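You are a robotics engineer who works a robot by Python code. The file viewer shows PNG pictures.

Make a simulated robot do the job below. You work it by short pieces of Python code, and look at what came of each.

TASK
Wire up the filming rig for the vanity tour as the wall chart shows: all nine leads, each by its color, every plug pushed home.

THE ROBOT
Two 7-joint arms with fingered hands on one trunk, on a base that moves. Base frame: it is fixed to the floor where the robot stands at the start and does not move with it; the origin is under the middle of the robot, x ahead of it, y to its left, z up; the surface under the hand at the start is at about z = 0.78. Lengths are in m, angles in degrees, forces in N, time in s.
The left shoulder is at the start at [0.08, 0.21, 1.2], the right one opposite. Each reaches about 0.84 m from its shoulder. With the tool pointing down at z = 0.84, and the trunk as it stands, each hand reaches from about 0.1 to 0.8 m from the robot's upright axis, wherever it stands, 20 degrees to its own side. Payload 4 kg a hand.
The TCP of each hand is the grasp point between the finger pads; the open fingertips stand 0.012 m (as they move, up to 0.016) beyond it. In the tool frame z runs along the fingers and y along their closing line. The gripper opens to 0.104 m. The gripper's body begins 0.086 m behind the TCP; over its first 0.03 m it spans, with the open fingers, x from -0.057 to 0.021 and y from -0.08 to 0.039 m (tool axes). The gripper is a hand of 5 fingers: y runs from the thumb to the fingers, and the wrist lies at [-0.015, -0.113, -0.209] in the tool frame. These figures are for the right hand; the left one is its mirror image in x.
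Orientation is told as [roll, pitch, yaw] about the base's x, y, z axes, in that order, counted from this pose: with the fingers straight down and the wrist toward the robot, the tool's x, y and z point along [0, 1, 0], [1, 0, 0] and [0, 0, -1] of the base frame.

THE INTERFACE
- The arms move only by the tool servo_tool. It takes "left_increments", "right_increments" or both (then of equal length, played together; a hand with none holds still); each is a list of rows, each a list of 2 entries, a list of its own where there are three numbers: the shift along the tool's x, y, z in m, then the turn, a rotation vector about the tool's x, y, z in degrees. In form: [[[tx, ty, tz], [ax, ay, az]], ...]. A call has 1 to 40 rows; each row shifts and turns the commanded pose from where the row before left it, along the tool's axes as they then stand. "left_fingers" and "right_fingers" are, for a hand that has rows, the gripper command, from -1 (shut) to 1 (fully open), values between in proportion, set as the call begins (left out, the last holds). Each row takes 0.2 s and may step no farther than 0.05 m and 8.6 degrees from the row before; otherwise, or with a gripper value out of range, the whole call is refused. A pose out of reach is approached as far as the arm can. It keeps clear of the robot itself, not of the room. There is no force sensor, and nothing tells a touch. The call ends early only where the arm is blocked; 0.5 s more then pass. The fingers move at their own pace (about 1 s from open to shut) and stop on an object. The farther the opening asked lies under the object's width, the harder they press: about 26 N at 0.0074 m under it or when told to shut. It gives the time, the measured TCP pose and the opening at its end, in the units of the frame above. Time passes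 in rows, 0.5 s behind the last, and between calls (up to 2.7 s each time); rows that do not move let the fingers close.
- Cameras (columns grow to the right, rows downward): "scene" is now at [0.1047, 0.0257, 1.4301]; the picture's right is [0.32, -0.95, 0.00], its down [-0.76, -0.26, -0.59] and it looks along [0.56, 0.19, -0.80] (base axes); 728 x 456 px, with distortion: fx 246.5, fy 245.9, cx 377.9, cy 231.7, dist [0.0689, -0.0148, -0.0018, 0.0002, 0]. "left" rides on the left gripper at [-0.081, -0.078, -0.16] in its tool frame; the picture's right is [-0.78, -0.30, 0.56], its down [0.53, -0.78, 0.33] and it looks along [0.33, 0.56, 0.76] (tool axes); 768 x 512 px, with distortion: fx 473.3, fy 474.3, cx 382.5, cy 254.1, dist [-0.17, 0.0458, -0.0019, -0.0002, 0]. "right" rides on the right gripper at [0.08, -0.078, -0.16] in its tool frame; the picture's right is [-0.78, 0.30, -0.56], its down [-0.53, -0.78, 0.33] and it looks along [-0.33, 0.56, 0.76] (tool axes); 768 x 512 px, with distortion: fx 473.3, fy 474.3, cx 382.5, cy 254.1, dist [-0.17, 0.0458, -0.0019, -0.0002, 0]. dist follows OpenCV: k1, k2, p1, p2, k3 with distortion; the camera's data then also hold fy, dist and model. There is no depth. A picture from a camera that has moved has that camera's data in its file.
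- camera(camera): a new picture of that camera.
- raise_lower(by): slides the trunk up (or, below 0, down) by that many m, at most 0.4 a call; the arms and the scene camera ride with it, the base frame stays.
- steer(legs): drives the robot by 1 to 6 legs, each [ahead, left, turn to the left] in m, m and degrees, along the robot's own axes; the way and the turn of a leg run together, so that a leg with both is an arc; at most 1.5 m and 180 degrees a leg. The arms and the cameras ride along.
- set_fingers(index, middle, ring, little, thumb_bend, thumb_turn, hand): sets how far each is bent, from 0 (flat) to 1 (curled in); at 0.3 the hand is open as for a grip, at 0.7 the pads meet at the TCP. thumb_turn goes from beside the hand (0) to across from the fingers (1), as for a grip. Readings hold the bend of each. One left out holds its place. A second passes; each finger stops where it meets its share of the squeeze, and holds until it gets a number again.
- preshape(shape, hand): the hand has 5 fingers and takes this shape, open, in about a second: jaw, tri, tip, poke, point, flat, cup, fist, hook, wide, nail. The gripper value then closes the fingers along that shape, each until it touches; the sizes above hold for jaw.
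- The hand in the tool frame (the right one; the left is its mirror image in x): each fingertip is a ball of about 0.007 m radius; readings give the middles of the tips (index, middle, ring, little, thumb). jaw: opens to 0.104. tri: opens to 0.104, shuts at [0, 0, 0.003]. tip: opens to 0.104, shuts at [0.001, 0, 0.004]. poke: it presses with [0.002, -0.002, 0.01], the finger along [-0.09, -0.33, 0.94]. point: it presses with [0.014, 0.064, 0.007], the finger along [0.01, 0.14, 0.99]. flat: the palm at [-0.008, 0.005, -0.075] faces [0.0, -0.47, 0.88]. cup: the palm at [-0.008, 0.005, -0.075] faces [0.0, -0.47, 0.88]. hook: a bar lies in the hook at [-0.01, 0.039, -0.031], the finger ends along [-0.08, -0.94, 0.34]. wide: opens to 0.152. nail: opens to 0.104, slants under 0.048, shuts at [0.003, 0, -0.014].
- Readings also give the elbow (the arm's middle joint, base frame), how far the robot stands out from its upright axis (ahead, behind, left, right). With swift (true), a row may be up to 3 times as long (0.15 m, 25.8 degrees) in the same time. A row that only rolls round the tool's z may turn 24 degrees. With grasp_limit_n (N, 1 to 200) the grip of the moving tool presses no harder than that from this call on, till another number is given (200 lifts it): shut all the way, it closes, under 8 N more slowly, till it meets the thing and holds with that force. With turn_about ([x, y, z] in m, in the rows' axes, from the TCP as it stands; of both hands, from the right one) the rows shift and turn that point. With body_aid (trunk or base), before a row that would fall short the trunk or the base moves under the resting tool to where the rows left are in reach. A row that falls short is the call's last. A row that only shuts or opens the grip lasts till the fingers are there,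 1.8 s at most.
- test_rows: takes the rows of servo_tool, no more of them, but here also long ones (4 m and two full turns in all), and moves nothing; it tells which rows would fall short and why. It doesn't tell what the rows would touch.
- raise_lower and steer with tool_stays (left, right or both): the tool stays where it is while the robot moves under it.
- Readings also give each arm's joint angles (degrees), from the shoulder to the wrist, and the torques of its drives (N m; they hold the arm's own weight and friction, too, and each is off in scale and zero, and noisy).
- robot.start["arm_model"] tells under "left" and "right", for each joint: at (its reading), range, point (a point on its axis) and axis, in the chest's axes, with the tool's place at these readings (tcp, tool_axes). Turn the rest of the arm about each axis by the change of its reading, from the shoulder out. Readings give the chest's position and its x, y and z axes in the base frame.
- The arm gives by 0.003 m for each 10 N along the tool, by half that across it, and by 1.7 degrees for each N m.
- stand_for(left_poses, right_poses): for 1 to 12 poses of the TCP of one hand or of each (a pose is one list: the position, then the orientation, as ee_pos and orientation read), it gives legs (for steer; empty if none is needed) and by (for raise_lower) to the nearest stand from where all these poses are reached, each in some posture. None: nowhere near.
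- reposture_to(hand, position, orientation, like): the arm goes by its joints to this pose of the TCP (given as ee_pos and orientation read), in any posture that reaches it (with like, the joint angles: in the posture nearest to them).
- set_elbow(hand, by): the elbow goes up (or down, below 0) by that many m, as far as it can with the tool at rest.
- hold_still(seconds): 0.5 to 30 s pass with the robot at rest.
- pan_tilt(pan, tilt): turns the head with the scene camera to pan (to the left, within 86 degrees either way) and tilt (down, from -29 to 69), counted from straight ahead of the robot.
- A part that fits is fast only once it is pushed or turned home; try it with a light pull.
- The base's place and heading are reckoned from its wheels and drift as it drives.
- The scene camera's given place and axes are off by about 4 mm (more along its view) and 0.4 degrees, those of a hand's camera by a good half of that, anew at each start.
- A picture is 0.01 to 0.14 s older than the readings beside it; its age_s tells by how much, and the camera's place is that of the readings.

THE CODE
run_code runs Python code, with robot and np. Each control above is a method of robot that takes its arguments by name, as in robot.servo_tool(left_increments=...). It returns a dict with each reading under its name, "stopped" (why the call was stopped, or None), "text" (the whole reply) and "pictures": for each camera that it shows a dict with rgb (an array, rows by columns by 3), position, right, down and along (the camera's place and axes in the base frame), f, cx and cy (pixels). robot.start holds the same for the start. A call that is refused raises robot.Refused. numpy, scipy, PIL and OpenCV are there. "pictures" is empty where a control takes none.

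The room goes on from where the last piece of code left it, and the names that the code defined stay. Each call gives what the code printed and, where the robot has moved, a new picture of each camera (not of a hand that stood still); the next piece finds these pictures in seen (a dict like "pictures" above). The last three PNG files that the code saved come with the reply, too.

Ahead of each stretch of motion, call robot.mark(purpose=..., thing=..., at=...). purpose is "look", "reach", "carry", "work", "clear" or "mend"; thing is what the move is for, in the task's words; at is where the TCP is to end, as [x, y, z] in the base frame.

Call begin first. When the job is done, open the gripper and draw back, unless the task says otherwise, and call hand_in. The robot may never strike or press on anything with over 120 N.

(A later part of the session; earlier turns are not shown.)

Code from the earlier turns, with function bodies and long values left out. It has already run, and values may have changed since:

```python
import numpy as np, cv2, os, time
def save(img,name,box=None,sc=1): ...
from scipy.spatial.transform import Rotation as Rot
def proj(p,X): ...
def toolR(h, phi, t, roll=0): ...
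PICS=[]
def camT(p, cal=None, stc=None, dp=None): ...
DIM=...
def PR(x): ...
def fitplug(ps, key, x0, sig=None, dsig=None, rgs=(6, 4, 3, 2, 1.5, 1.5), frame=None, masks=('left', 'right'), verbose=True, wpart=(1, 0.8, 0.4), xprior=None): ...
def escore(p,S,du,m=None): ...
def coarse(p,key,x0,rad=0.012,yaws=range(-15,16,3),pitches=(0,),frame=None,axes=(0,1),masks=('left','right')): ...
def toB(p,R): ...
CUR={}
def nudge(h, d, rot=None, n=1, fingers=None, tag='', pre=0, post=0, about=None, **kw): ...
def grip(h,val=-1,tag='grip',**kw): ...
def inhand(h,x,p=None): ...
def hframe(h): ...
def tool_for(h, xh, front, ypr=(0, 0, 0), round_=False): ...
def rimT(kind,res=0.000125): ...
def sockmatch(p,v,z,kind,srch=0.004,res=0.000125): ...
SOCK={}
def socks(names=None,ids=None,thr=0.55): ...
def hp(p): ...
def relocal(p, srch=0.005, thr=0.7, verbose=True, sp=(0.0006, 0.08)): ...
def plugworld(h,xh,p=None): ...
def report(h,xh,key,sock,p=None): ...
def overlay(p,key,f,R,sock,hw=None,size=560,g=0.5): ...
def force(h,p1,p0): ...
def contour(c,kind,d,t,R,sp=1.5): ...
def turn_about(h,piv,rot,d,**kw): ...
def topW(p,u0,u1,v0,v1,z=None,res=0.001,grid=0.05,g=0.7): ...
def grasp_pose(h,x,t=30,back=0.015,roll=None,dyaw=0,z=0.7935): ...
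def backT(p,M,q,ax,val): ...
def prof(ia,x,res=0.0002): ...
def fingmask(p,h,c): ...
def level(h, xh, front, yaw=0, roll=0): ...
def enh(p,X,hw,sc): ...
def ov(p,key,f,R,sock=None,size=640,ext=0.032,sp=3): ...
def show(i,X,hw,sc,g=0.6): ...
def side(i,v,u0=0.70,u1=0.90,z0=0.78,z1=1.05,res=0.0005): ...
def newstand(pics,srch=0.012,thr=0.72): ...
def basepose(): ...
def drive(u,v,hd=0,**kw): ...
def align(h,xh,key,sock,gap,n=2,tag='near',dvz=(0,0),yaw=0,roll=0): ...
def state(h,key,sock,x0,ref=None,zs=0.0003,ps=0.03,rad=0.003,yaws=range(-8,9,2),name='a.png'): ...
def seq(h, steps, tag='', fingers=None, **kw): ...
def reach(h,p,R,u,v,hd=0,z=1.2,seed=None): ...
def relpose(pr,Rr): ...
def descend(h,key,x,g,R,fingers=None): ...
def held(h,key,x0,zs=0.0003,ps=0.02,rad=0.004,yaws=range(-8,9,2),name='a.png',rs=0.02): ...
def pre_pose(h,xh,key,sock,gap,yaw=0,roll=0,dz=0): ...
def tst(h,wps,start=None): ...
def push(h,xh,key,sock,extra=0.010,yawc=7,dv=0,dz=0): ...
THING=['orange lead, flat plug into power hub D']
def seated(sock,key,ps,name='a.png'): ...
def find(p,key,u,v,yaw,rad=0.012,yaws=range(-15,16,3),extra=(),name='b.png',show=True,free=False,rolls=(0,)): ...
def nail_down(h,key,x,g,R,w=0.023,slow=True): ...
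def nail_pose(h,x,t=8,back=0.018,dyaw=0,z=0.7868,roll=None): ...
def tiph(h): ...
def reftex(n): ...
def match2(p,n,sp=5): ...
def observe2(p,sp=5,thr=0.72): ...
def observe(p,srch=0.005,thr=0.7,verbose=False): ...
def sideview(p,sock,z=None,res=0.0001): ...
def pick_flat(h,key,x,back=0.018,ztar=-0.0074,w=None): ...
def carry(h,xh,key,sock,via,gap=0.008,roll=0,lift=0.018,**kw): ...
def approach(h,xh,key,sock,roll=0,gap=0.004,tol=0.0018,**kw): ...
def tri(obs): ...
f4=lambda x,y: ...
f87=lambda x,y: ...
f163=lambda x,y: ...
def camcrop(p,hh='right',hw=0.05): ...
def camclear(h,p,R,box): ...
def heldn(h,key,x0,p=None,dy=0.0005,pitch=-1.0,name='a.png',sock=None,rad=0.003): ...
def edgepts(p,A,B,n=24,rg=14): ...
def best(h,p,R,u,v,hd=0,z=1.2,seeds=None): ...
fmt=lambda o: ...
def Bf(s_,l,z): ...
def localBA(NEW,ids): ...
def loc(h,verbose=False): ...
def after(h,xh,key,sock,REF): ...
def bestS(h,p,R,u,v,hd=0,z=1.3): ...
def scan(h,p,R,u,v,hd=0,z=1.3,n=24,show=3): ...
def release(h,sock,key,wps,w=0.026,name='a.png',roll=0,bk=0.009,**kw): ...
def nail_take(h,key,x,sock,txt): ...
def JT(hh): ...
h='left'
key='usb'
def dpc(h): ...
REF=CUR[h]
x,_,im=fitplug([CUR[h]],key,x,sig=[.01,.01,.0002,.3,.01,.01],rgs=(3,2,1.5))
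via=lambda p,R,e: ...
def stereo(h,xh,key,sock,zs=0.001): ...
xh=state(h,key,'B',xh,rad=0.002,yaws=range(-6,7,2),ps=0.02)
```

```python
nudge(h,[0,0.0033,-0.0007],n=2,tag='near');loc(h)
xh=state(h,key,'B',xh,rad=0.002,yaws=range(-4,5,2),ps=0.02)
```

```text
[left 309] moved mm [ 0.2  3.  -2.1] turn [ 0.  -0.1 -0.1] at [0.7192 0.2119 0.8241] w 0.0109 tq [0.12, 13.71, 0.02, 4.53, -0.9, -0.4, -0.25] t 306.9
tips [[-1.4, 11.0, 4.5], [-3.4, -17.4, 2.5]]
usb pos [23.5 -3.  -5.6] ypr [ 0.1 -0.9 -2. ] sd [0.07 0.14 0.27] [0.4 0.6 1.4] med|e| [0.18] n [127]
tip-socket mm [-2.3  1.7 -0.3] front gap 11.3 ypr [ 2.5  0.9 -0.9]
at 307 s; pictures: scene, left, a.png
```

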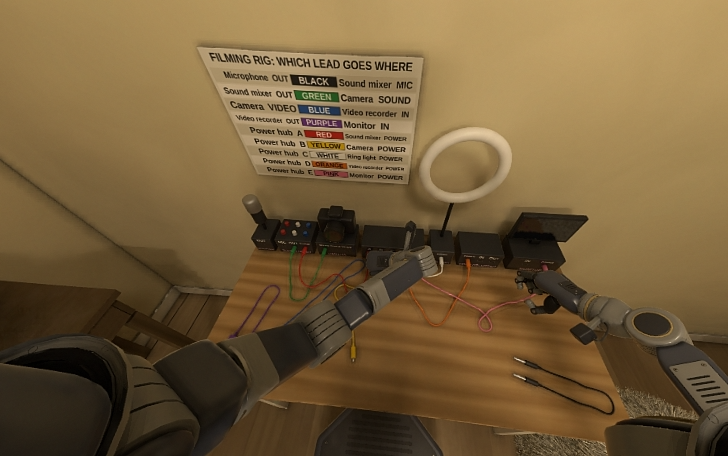

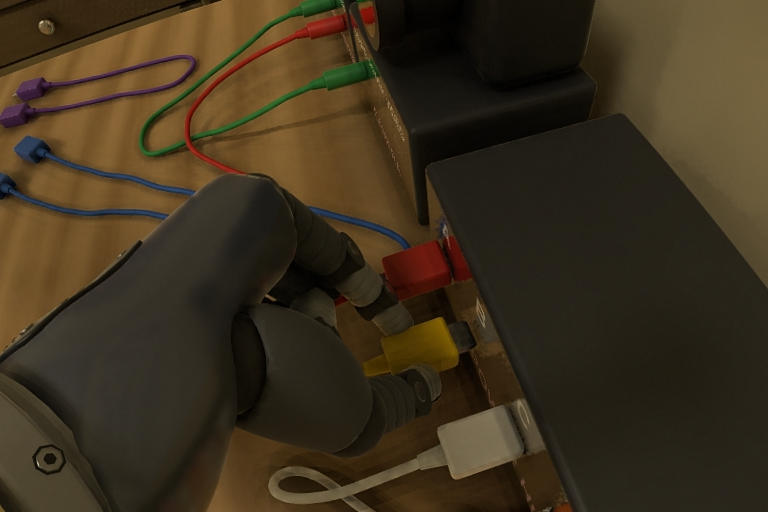

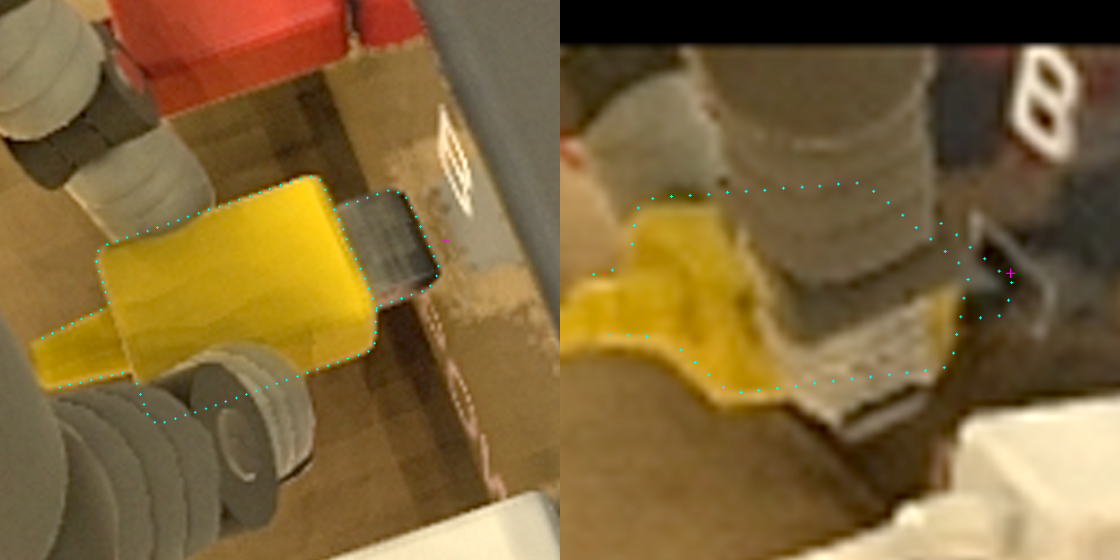

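```python
xh=stereo(h,xh,key,'B',zs=0.0005)
REF=push(h,xh,key,'B',extra=0.012,yawc=7,dv=0.0003)
loc(h,True);xh2=state(h,key,'B',xh,ref=REF,rad=0.006,yaws=range(-12,11,2),ps=0.04)
```

```text
usb pos [23.5 -3.  -5.7] ypr [ 0.1 -0.9 -1.8] sd [0.09 0.17 0.38] [0.4 0.7 1.4] med|e| [0.19, 0.89] n [127, 29]
tip-socket mm [-2.3  1.8 -0.3] front gap 11.3 ypr [ 2.6  0.8 -0.7]
tip-socket mm [-2.3  1.8 -0.3] front gap 11.3 ypr [ 2.6  0.8 -0.7]
[left 311] asked [23.3 -4.1 -0.2] moved [15.1 -3.4 -1.5] turn [ 0.7 -0.4  5. ] at [0.7343 0.2085 0.8226] w 0.0081 t 309.3
pic 311 left labels 3 shift mm [0.1 0.4 0.7] rot [0.06 0.   0.  ] res {'camV': 0.0, 'mixX': 1.5, 'camS': 0.2}
tips [[-0.9, 7.9, 3.9], [-3.2, -12.8, 2.5]]
force on plug (u,v,z) [15.3  1.3 -1.5] resid [ 0.05  0.02 -0.72 -0.06  0.04 -0.   -0.07]
usb pos [26.5 -4.9 -5.7] ypr [-0.2 -0.9 -1.9] sd [5.   0.77 0.3 ] [4.1 2.3 1.7] med|e| [0.37] n [13]
tip-socket mm [16.1 -1.5 -1.7] front gap -7.2 ypr [ 7.2  0.4 -0.1]
at 309 s; pictures: scene, left, a.png
```

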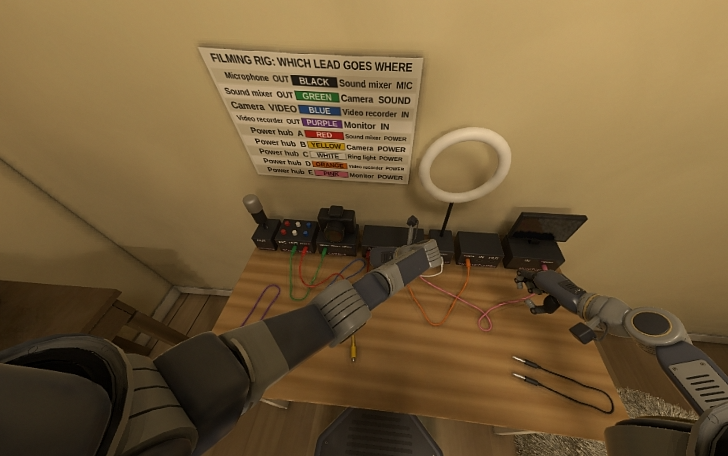

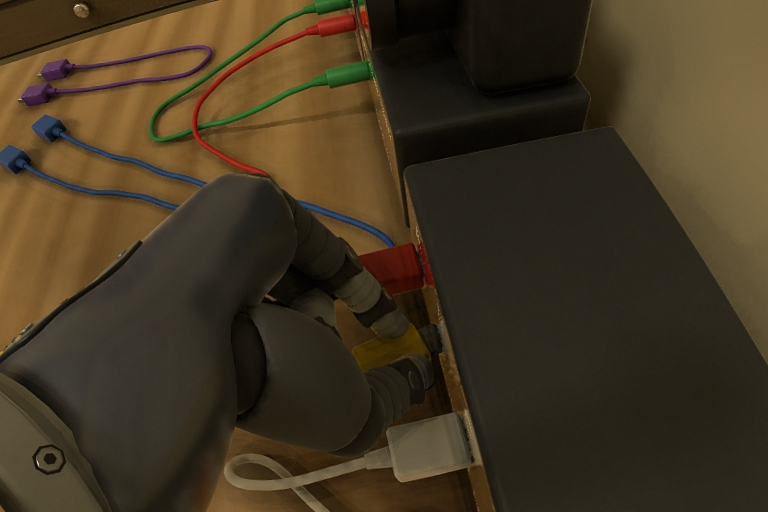

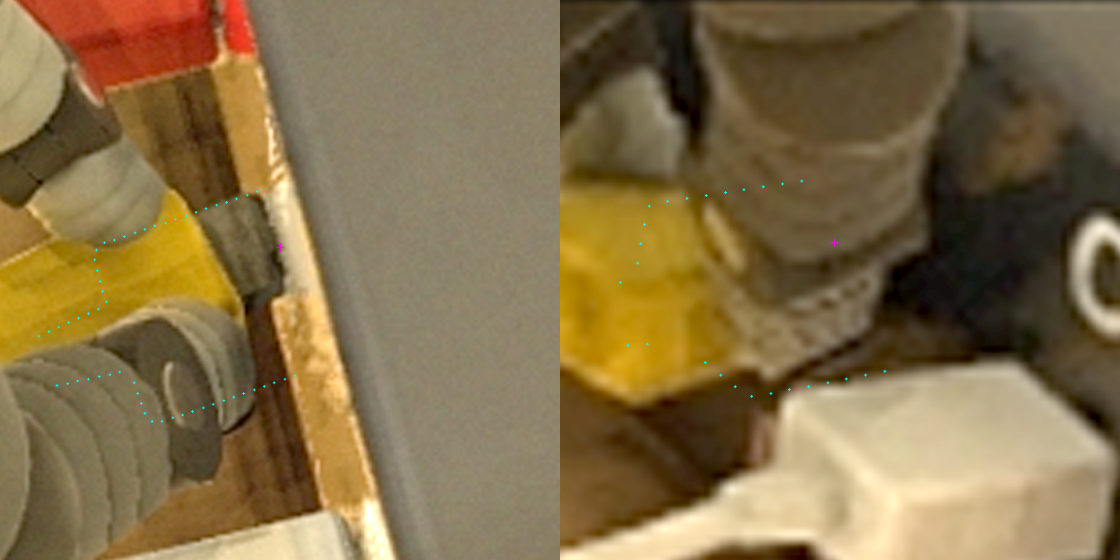

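```python
a=CUR[h];b=a['mate'];relocal(b,verbose=False)
best_=[]
for roll in (-30,-15,0,15,30):
  for pit in (-12,-6,0,6):
    x0=np.array([0.7455,0.2085,0.816,np.radians(8),np.radians(pit),np.radians(roll)])
    try:
        x1=coarse(a,key,x0,rad=0.003,yaws=range(-8,9,4))
        x2,_,im=fitplug([a,b],key,x1,sig=[.005,.005,.003,.3,.2,.3],rgs=(2.5,2,1.5),verbose=False)
        S=contour(camT(a),'flat',DIM[key][1],x2[:3],PR(x2),2.0);sc=escore(a,S,np.zeros((1,2)),fingmask(a,'left',camT(a)))[0]
        best_.append((sc,x2,im))
    except Exception as ex: pass
best_.sort(key=lambda t:-t[0])
for sc,x2,_ in best_[:6]: print(round(float(sc),2),(x2[:3]*1e3).round(1),np.degrees(x2[3:]).round(1))
save(best_[0][2],'a.png')
save(np.hstack([cv2.resize(enh(a,np.array([0.735,0.208,0.817]),70,4)[0],(600,600)),cv2.resize(enh(b,np.array([0.735,0.208,0.817]),30,10)[0],(600,600))]),'b.png')
```

```text
2.67 [746.1 210.1 817.5] [14.   0.4 -3.8]
2.67 [746.1 210.4 817.2] [14.1  0.2 -6.5]
2.66 [746.1 210.3 817.3] [14.   0.4 -5.5]
2.65 [746.1 210.3 817.4] [13.9  0.2 -5.8]
2.65 [746.1 210.5 817.1] [14.  -0.3 -9. ]
2.64 [746.1 210.5 817.1] [14.  -0.1 -8.6]
at 309 s; pictures: a.png, b.png
```

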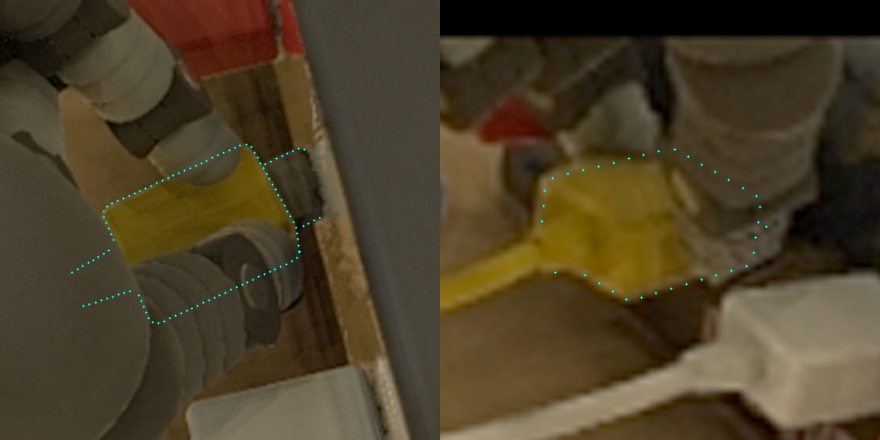

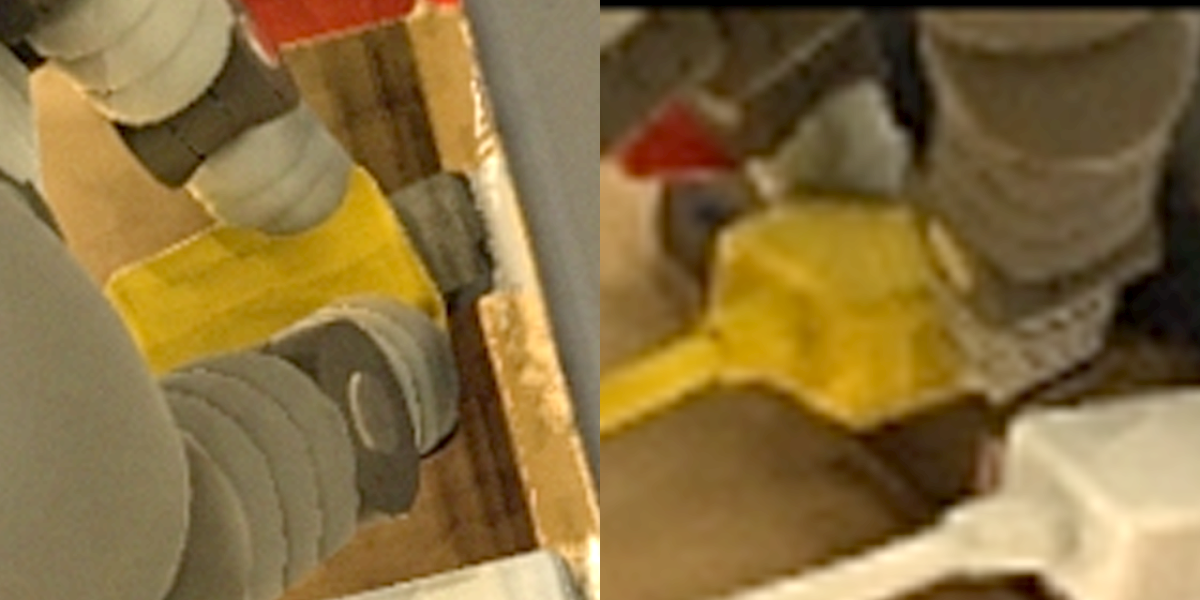

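```python
robot.mark(purpose="mend",thing=THING[0],at=toB(SOCK['B']+[-0.016,0,0.006],np.eye(3))[0].tolist())
def fitw(h,key,x0,name='a.png',rad=0.003,yaws=range(-8,9,2),rolls=(0,),sig=[.005,.005,.002,.3,.1,.2]):
    a=CUR[h];b=a['mate'];relocal(b,verbose=False);B_=[]
    uv=proj(camT(b),x0[:3])[0];ps=[a,b] if (20<uv[0]<748 and 12<uv[1]<500 and (x0[:3]-camT(b)['position'])@camT(b)['along']>0) else [a]
    for ro in rolls:
        x1=np.array(x0,float);x1[5]+=np.radians(ro);x1=coarse(a,key,x1,rad=rad,yaws=yaws)
        x2,_,im=fitplug(ps,key,x1,sig=sig,rgs=(2.5,2,1.5),verbose=False)
        S=contour(camT(a),DIM[key][0],DIM[key][1],x2[:3],PR(x2),2.0);B_.append((escore(a,S,np.zeros((1,2)),fingmask(a,h,camT(a)))[0],x2))
    B_.sort(key=lambda t:-t[0])
    for sc,x2 in B_[:3]: print('  ',round(float(sc),2),(x2[:3]*1e3).round(1),np.degrees(x2[3:]).round(1))
    x2=B_[0][1];save(np.hstack([ov(p,key,x2[:3],PR(x2),size=560,sp=3 if p is a else 2) for p in ps]),name);return x2
xw=best_[0][1];tip=xw[:3]+PR(xw)[:,0]*0.009
seq(h,[([-0.006,0,0],None,2),([-0.0003,-0.0012,0.0012],[0,0,-8],3,tip)],tag='square');loc(h);force(h,CUR[h],REF)
print((np.array(CUR[h]['r']['left_fingertips'])[[0,4]]*1e3).tolist())
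x0=xw.copy();x0[3]=np.radians(5);x0[1]=0.2105;xw=fitw(h,key,x0,rolls=(-15,0,10));report(h,inhand(h,xw),key,'B')
```

```text
[left 313] asked [-6.6  2.5  1.2] moved [-2.3  2.8  1.5] turn [ 0.3 -0.1 -8.2] at [0.732  0.2113 0.8241] w 0.0081 t 310.7
force on plug (u,v,z) [4.5 0.4 1. ] resid [-0.03 -0.62 -0.34  0.23 -0.07  0.02  0.02]
[[-0.9, 8.6, 2.8], [-3.5, -12.200000000000001, 2.0]]
   2.92 [745.  211.6 817.9] [ 6.6  6.4 -2.6]
   2.91 [745.  211.5 818.1] [ 6.6  6.3 -2.2]
   2.9 [745.1 211.6 818. ] [ 6.4  6.  -3.8]
tip-socket mm [-0.1  2.3 -1.7] front gap 9.0 ypr [ 6.6  6.4 -2.6]
at 311 s; pictures: scene, left, a.png
```

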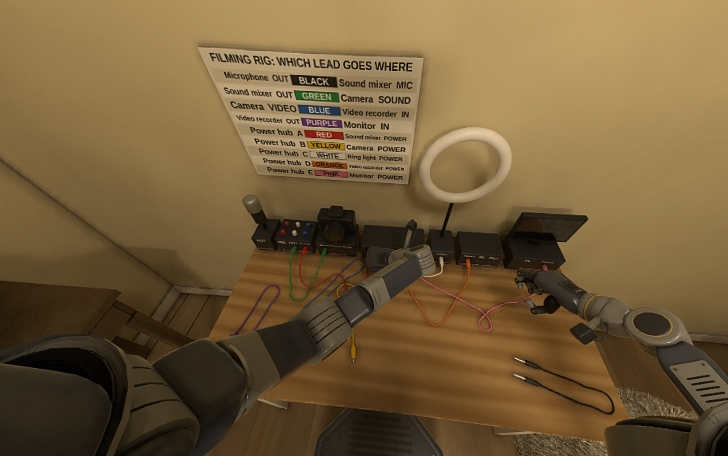

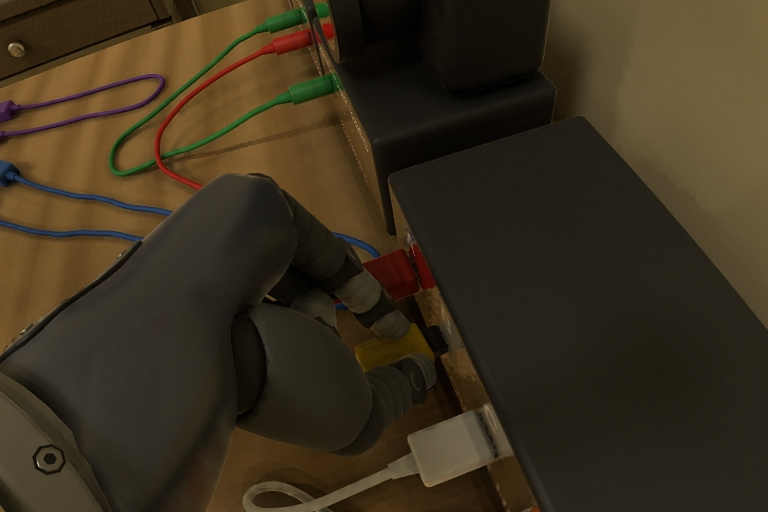

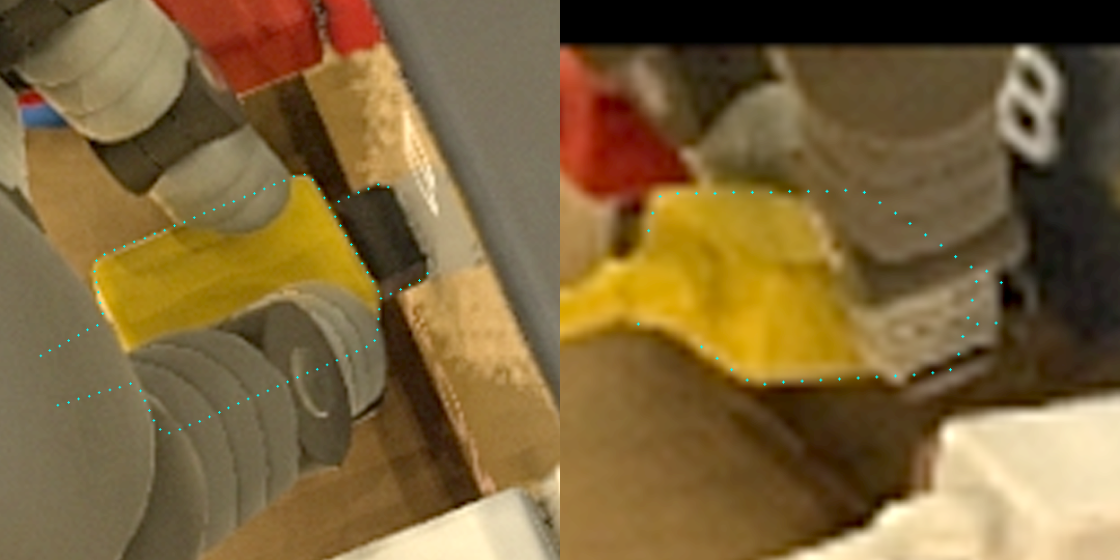

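```python
a=CUR[h];b=a['mate'];B_=[]
for ro in (-75,-60,-45,-30,-15,0,15,30,45,60,75,90):
  for pit in (0,6):
    x1=np.array([0.745,0.2112,0.818,np.radians(6),np.radians(pit),np.radians(ro)]);x1=coarse(a,key,x1,rad=0.003,yaws=range(-6,7,3))
    x2,_,im=fitplug([a,b],key,x1,sig=[.005,.005,.002,.3,.1,.1],rgs=(2.5,2,1.5),verbose=False)
    sc=[float(escore(p,contour(camT(p),'flat',DIM[key][1],x2[:3],PR(x2),2.0),np.zeros((1,2)),fingmask(p,h,camT(p)))[0]) for p in (a,b)];B_.append((sc,x2))
B_.sort(key=lambda t:-sum(t[0]))
for sc,x2 in B_[:12]: print(np.round(sc,2),(x2[:3]*1e3).round(1),np.degrees(x2[3:]).round(1))
def wire(p,key,x,hw,sc):
    d=DIM[key][1];R=PR(x);c=camT(p);im,M=enh(p,x[:3]-R[:,0]*0.008,hw,sc);im=im.copy()
    for (x0,x1,w,t) in ((-d[0],0,d[1],d[2]),(0,d[4],d[5],d[6])):
        C=np.array([[xx,yy*w/2,zz*t/2] for xx in (x0,x1) for yy,zz in ((1,1),(1,-1),(-1,-1),(-1,1))]);q=(M@np.c_[proj(c,x[:3]+C@R.T),np.ones(8)].T).T.astype(int)
        for i,j in [(k,(k+1)%4) for k in range(4)]+[(4+k,4+(k+1)%4) for k in range(4)]+[(k,k+4) for k in range(4)]: cv2.line(im,tuple(q[i].tolist()),tuple(q[j].tolist()),(0,255,255),1)
    return cv2.resize(im,(560,560))
x2=B_[0][1];save(np.hstack([wire(a,key,x2,70,4),wire(b,key,x2,26,11)]),'a.png')
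save(np.hstack([cv2.resize(enh(a,np.array([0.737,0.21,0.818]),70,4)[0],(560,560)),cv2.resize(enh(b,np.array([0.737,0.21,0.818]),26,11)[0],(560,560))]),'b.png')
```

```text
[2.94 3.07] [744.9 211.4 818.3] [6.7 7.  2.1]
[2.88 3.12] [745.1 211.6 817.9] [ 6.3  5.7 -5.1]
[2.81 3.18] [744.6 210.6 820.1] [ 4.5  5.1 35. ]
[2.9  3.08] [745.1 211.7 817.8] [ 6.4  6.  -4.9]
[2.93 3.03] [745.  211.6 818. ] [ 6.6  6.3 -2.4]
[2.8  3.15] [744.6 210.7 819.8] [ 5.2  6.2 35.8]
[2.93 3.02] [744.9 211.6 818. ] [7.2 7.6 2. ]
[2.92 3.02] [745.  211.6 818. ] [ 6.7  6.6 -1.9]
[2.9 3. ] [745.3 211.7 817.8] [ 5.4  4.4 -9.9]
[2.81 3.06] [744.6 210.6 819.9] [ 5.1  4.7 44.3]
[2.91 2.91] [745.3 211.7 817.9] [  5.    3.7 -10.7]
[2.79 2.99] [744.7 210.4 820.3] [ 4.5  3.  45.4]
at 311 s; pictures: a.png, b.png
```

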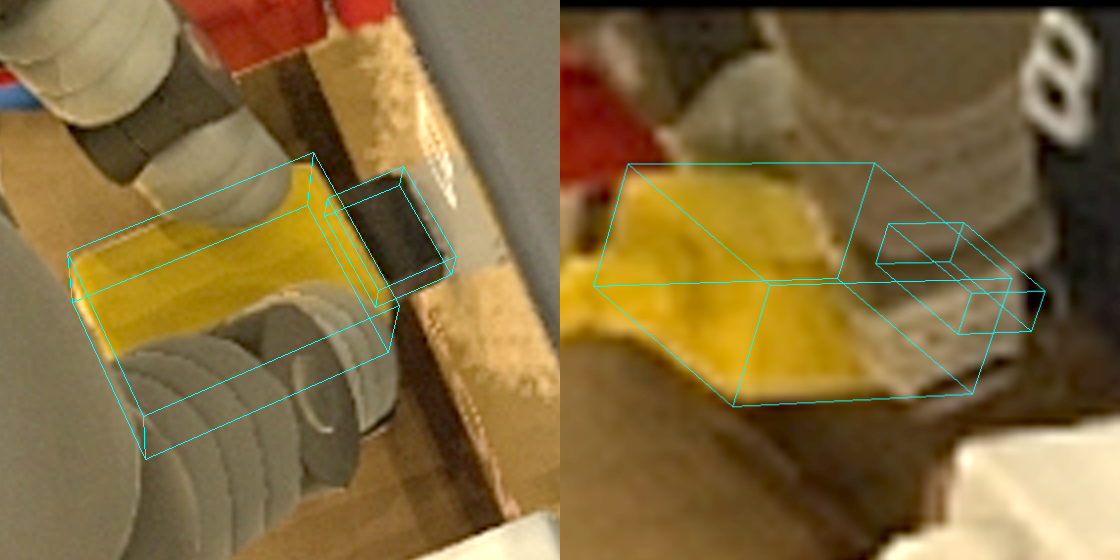

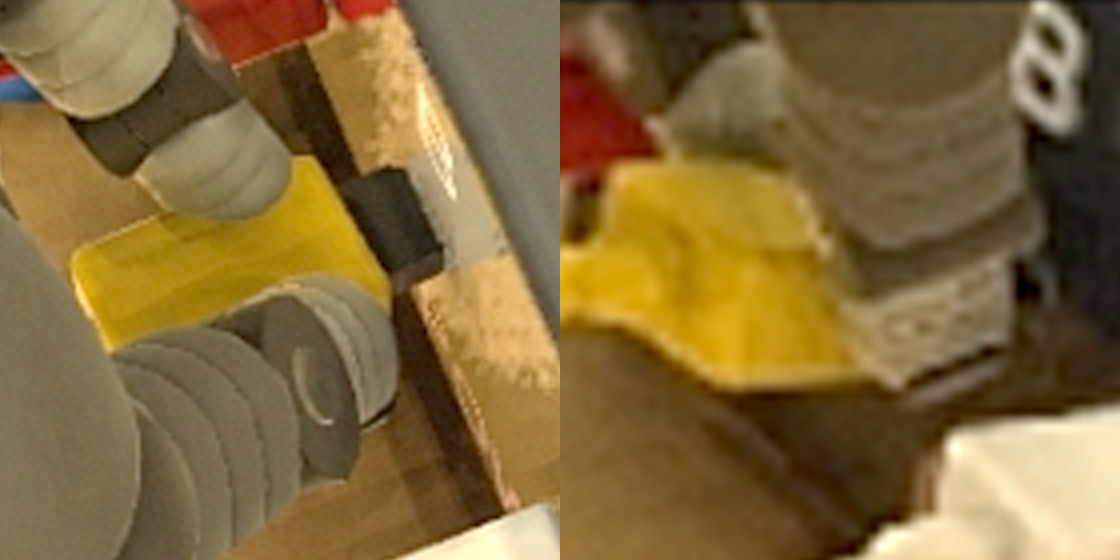

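```python
tp,Rt=hp(a);TT=tp+np.array(a['r']['left_fingertips'])[[0,4]]@Rt.T;print(TT.round(4),camT(b)['position'].round(3),camT(a)['position'].round(3))
def big(p,cen,hw,sc,g=0.5):
    c=camT(p);uv=proj(c,cen)[0];im=cv2.getRectSubPix(p['rgb'],(2*hw+1,2*hw+1),(float(uv[0]),float(uv[1]))).astype(np.float32)
    im=cv2.resize(im,None,fx=sc,fy=sc,interpolation=cv2.INTER_LANCZOS4);lo,hi=np.percentile(im,1),np.percentile(im,97)
    im=(np.clip((im-lo)/(hi-lo),0,1)**g*255).astype(np.uint8)
    return im,lambda P:((proj(c,P)-uv+hw+0.5)*sc).astype(int)
ims=[]
for p,hw,sc in ((a,50,7),(b,22,16)):
    im,f=big(p,np.array([0.737,0.21,0.819]),hw,sc,0.8);c=camT(p)
    for T in TT:
        v=(T-c['position']);v/=np.linalg.norm(v);e1=np.cross(v,[0,0,1]);e1/=np.linalg.norm(e1);e2=np.cross(v,e1)
        for q in f(np.array([T+0.007*(e1*np.cos(t)+e2*np.sin(t)) for t in np.linspace(0,6.28,24)])): cv2.circle(im,tuple(q.tolist()),1,(255,0,255),-1)
    ims.append(cv2.resize(im,(700,700)))
save(np.hstack(ims),'a.png')
ims=[]
for p,hw,sc in ((PICS[311],50,7),(PICS[311]['mate'],22,16)): ims.append(cv2.resize(big(p,np.array([0.737,0.21,0.819]),hw,sc,0.8)[0],(700,700)))
save(np.hstack(ims),'b.png')
```

```text
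[[0.7347 0.221  0.8232]
 [0.7363 0.2001 0.8244]] [ 0.446 -0.169  1.069] [0.724 0.131 1.   ]
at 311 s; pictures: a.png, b.png
```

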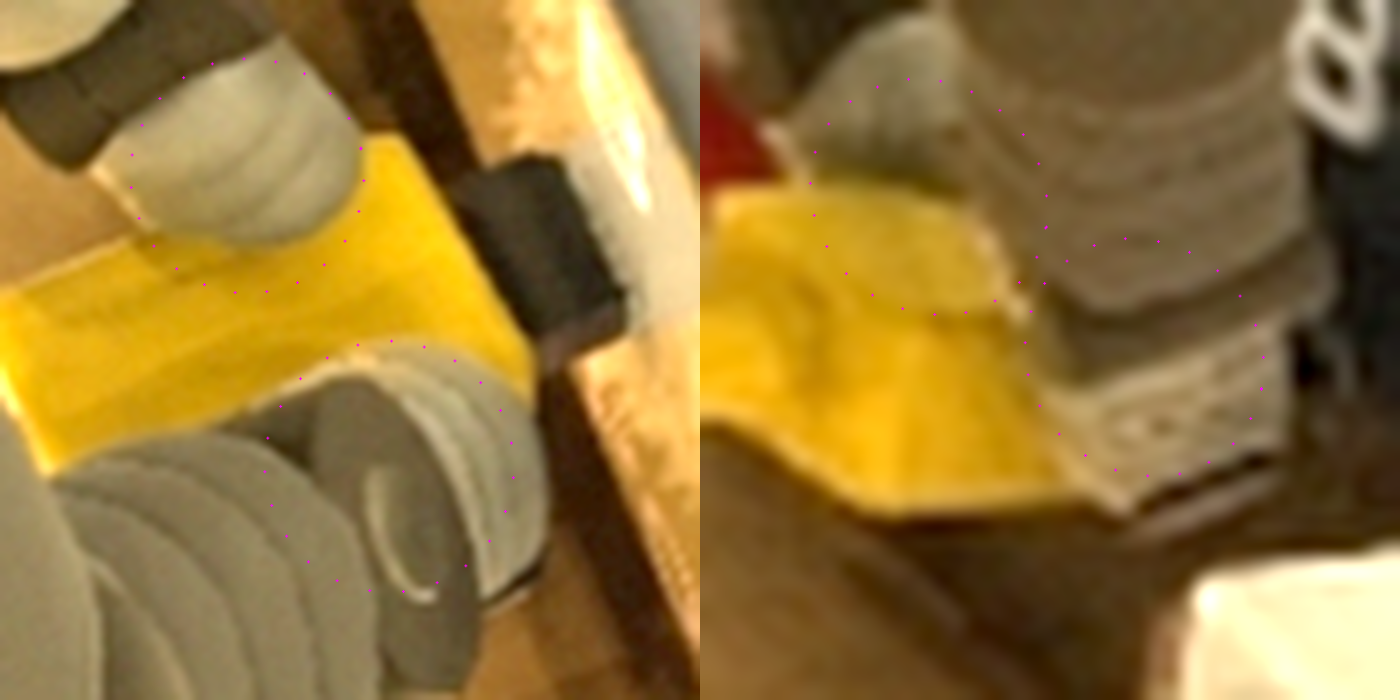

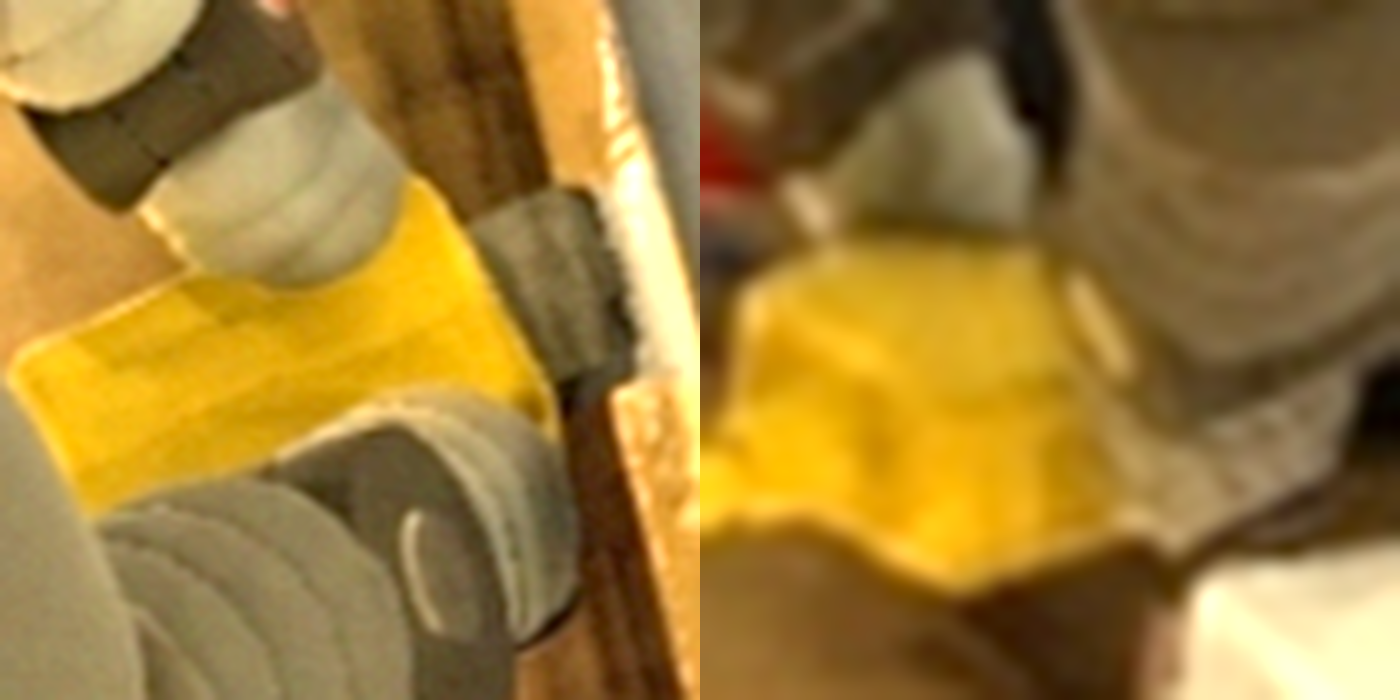

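```python
xw=np.array([0.745,0.2116,0.818,*np.radians([6.5,6.2,-3])]);tip=xw[:3]+PR(xw)[:,0]*0.009;xh=inhand(h,xw)
seq(h,[([-0.0040,0,0],None,2),([0,-0.0022,0.0017],[1.5,-5,-5.5],3,tip)],tag='square');loc(h);force(h,CUR[h],REF)
print((np.array(CUR[h]['r']['left_fingertips'])[[0,4]]*1e3).tolist())
f,Rp=plugworld(h,xh);x0=np.r_[f,Rot.from_matrix(Rp).as_euler('ZYX')];xw=fitw(h,key,x0,rolls=(-8,0),sig=[.005,.005,.002,.3,.1,.06]);report(h,inhand(h,xw),key,'B')
```

```text
[left 315] asked [-4.5  0.2 -0.6] moved [0.1 1.2 0.7] turn [ 1.  -5.2 -5.6] at [0.7321 0.2124 0.8247] w 0.0102 t 311.9
force on plug (u,v,z) [ 0.6  0.1 -0.2] resid [-0.15 -0.83 -0.07  0.16 -0.18  0.05 -0.02]
[[-2.9, 6.6, 3.3], [-1.7, -14.0, 3.4]]
   2.83 [744.7 210.7 817.8] [-7.6 -1.7 -2.4]
   2.82 [744.7 210.8 817.6] [-7.  -0.3  3.2]
tip-socket mm [-0.3 -0.8 -0.6] front gap 9.3 ypr [-7.6 -1.7 -2.4]
at 312 s; pictures: scene, left, a.png
```

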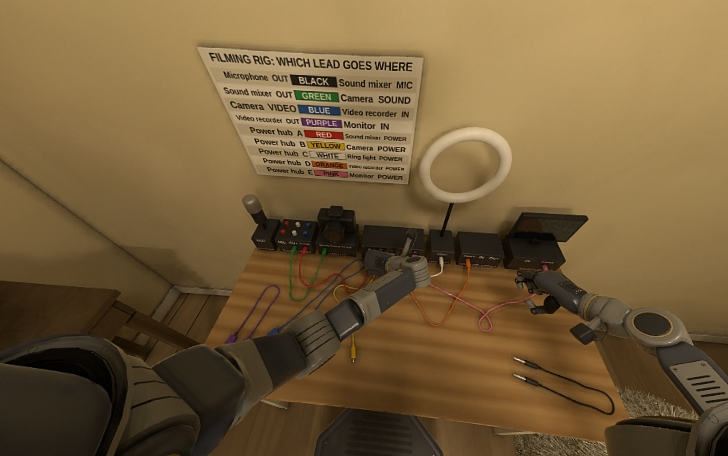

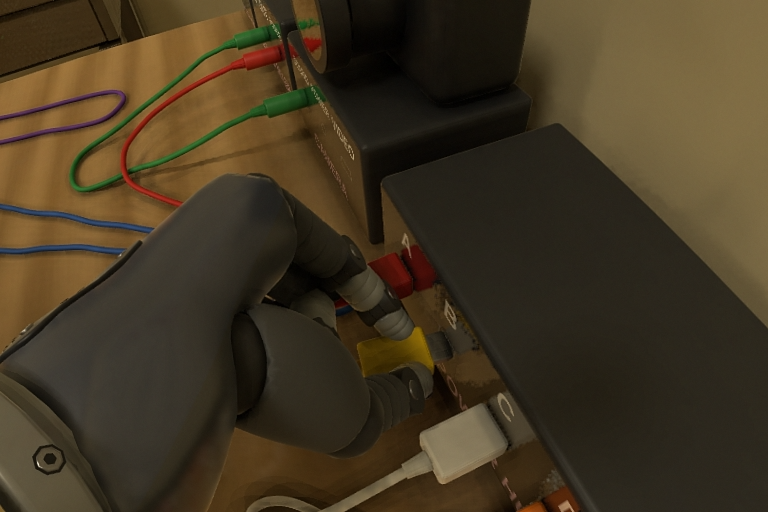

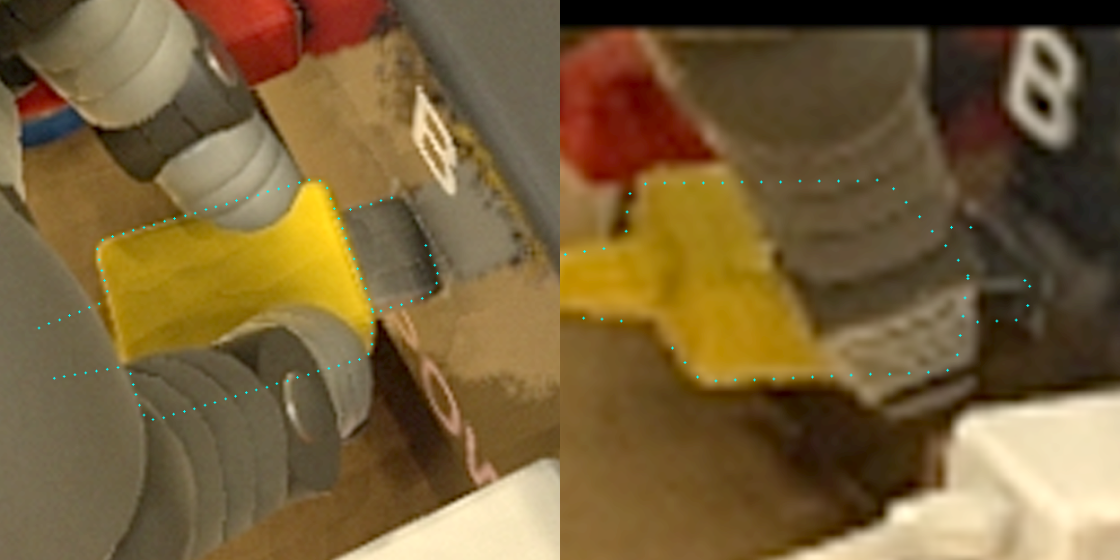

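```python
a=CUR[h];b=a['mate'];B_=[]
for ro in (-20,-10,0,10,20,30,40):
    x1=xw.copy();x1[5]=np.radians(ro);x1=coarse(a,key,x1,rad=0.002,yaws=range(-3,4,3))
    x2,_,im=fitplug([a,b],key,x1,sig=[.005,.005,.002,.3,.1,.01],rgs=(2.5,2,1.5),verbose=False)
    sc=[float(escore(p,contour(camT(p),'flat',DIM[key][1],x2[:3],PR(x2),2.0),np.zeros((1,2)),fingmask(p,h,camT(p)))[0]) for p in (a,b)];print(np.round(sc,2),(x2[:3]*1e3).round(1),np.degrees(x2[3:]).round(1));B_.append(x2)
ims=[]
for p,hw,sc in ((a,50,7),(b,22,16)):
    im,f=big(p,np.array([0.738,0.21,0.819]),hw,sc,0.7);ims.append(cv2.resize(im,(700,700)))
save(np.hstack(ims),'a.png')
save(np.vstack([np.hstack([wire(a,key,x2,55,5),wire(b,key,x2,24,12)]) for x2 in (B_[2],B_[4])]),'b.png')
```

```text
[2.82 2.42] [744.4 210.3 820. ] [ -8.8  -4.6 -19.9]
[2.81 2.63] [745.2 211.3 817. ] [-8.7 -4.1 -9.8]
[2.84 2.98] [744.7 210.8 817.6] [-7.4 -1.1  0.2]
[2.8  2.98] [744.6 210.8 817.9] [-6.9  0.   9.9]
[2.47 3.07] [744.9 212.2 817.8] [-5.2 -0.8 19.9]
[2.37 3.18] [745.2 213.3 817.9] [-4.2 -2.7 30. ]
[2.77 2.82] [744.5 210.2 819. ] [-9.5 -3.7 40. ]
at 312 s; pictures: a.png, b.png
```

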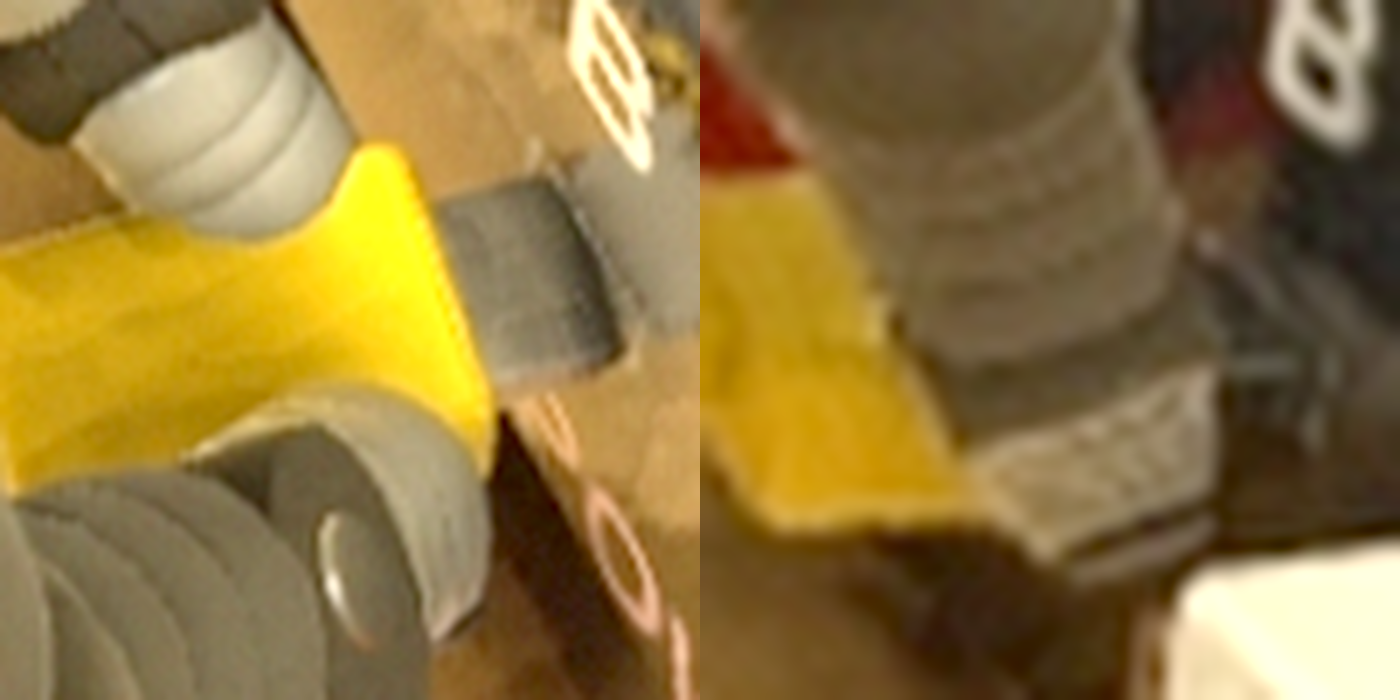

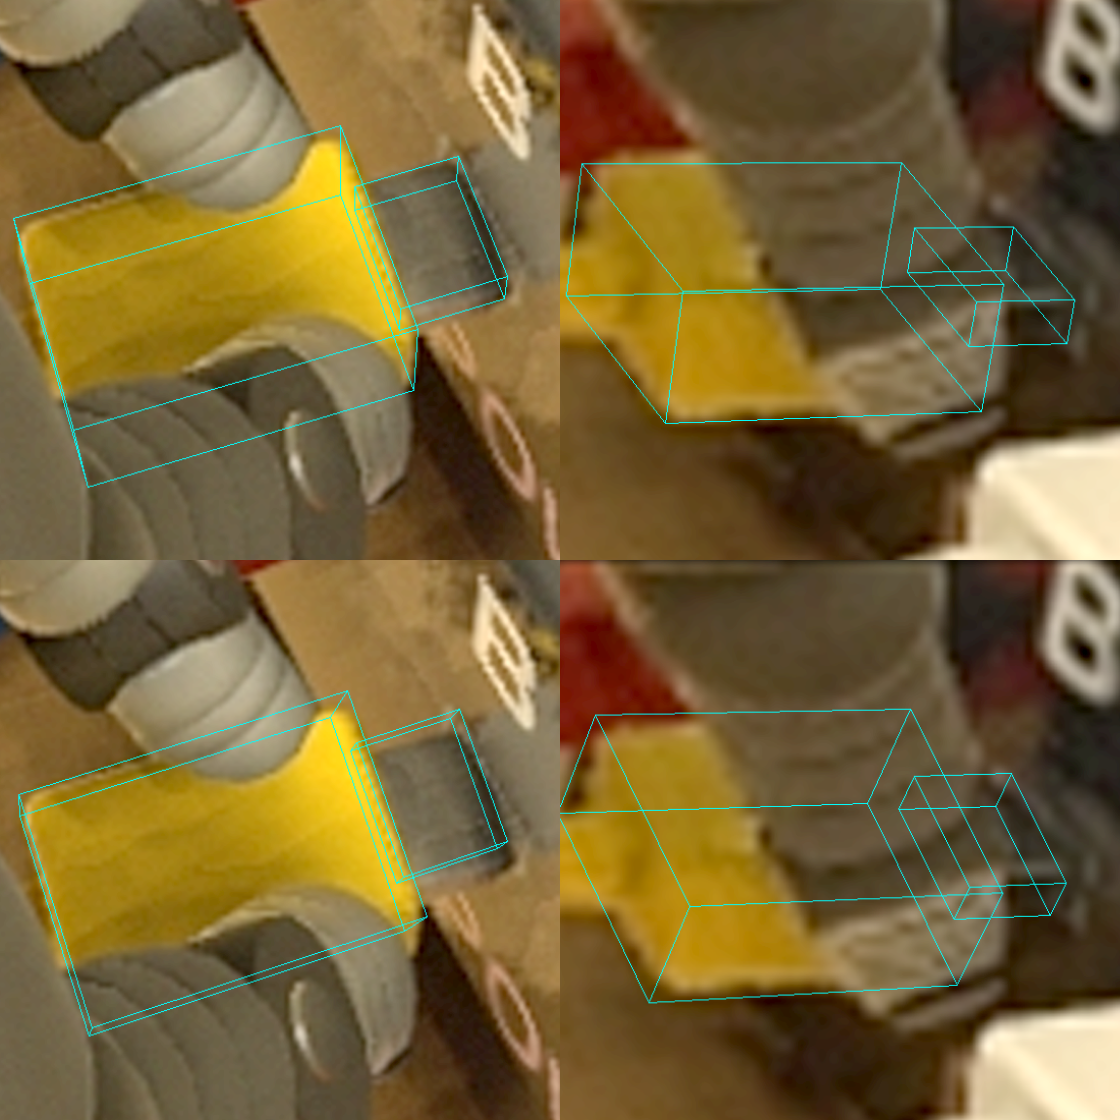

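```python
xw=(B_[2]+B_[3])/2;tip=xw[:3]+PR(xw)[:,0]*0.009;xh=inhand(h,xw);REF=CUR[h]
seq(h,[([0.0005,0.0005,0.0007],[-2.5,0.5,4.5],2,tip),([0.0058,0,0],None,3)],tag='enter');loc(h);force(h,CUR[h],REF)
print((np.array(CUR[h]['r']['left_fingertips'])[[0,4]]*1e3).tolist())
f,Rp=plugworld(h,xh);x0=np.r_[f,Rot.from_matrix(Rp).as_euler('ZYX')];xw=fitw(h,key,x0,rolls=(0,),rad=0.004,sig=[.005,.005,.001,.3,.1,.06]);report(h,inhand(h,xw),key,'B')
```

```text
[left 317] asked [ 6.2 -0.9  0.8] moved [-0.1 -2.1 -0.6] turn [-2.3  0.5  4.2] at [0.7321 0.2101 0.8242] w 0.0093 t 313.7
force on plug (u,v,z) [ 5.7  0.1 -0.7] resid [ 0.32 -0.18 -0.05  0.36  0.06  0.    0.02]
[[-1.9, 7.1000000000000005, 3.4], [-1.6, -14.0, 3.8]]
   2.79 [744.7 208.2 819. ] [-2.   1.6  3.2]
tip-socket mm [-0.3 -2.5  0.2] front gap 9.3 ypr [-2.   1.6  3.2]
at 314 s; pictures: scene, left, a.png
```

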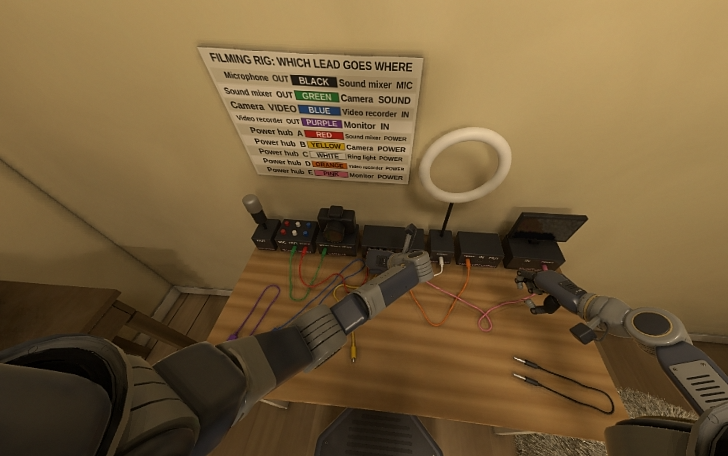

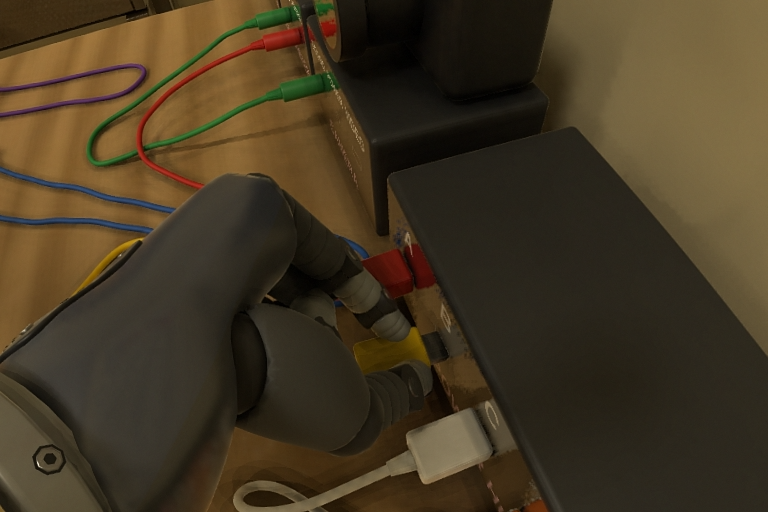

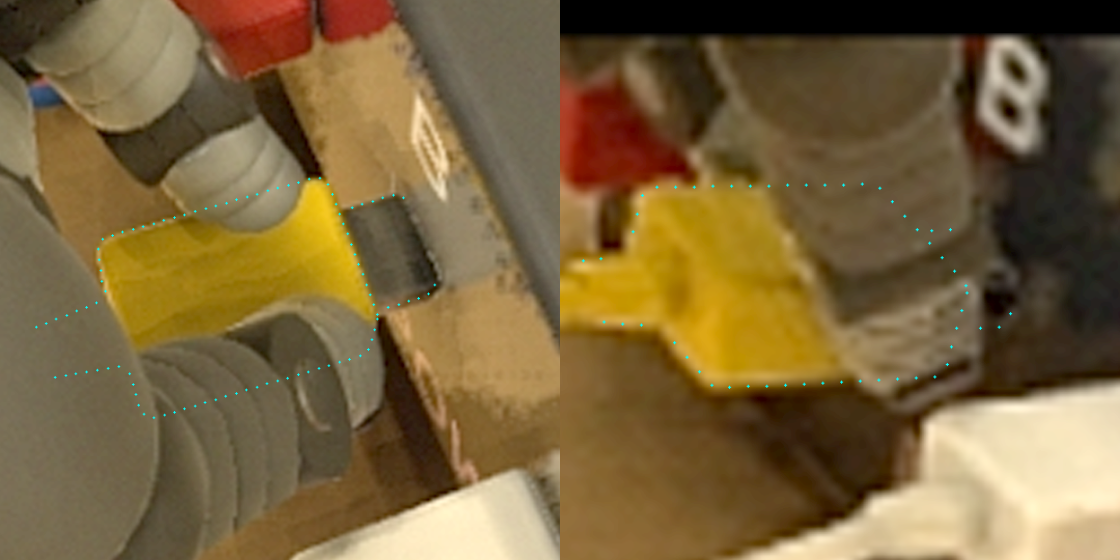

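```python
xh=inhand(h,xw);tip=xw[:3]+PR(xw)[:,0]*0.009
seq(h,[([-0.0022,0.0006,0],[-1.5,0,0],1,tip),([0,0.0026,0],None,4)],tag='slide');loc(h);force(h,CUR[h],REF)
print((np.array(CUR[h]['r']['left_fingertips'])[[0,4]]*1e3).tolist())
f,Rp=plugworld(h,xh);x0=np.r_[f,Rot.from_matrix(Rp).as_euler('ZYX')];xw=fitw(h,key,x0,rolls=(0,),rad=0.004,sig=[.005,.005,.001,.3,.1,.06]);report(h,inhand(h,xw),key,'B')
```

```text
[left 319] asked [-2.2  3.3 -0.1] moved [2.1 2.7 1. ] turn [-1.4 -0.1 -0.2] at [0.7342 0.2128 0.8252] w 0.0082 t 315.0
force on plug (u,v,z) [2.8 3.8 0.9] resid [ 0.48 -0.46  0.05  0.65  0.08  0.02  0.03]
[[-1.9, 7.1000000000000005, 3.4], [-4.5, -14.200000000000001, 1.9]]
   2.67 [747.1 211.1 817.8] [ 2.5  4.7 -0. ]
tip-socket mm [ 2.1  1.1 -1.6] front gap 6.9 ypr [ 2.5  4.7 -0. ]
at 315 s; pictures: scene, a.png
```

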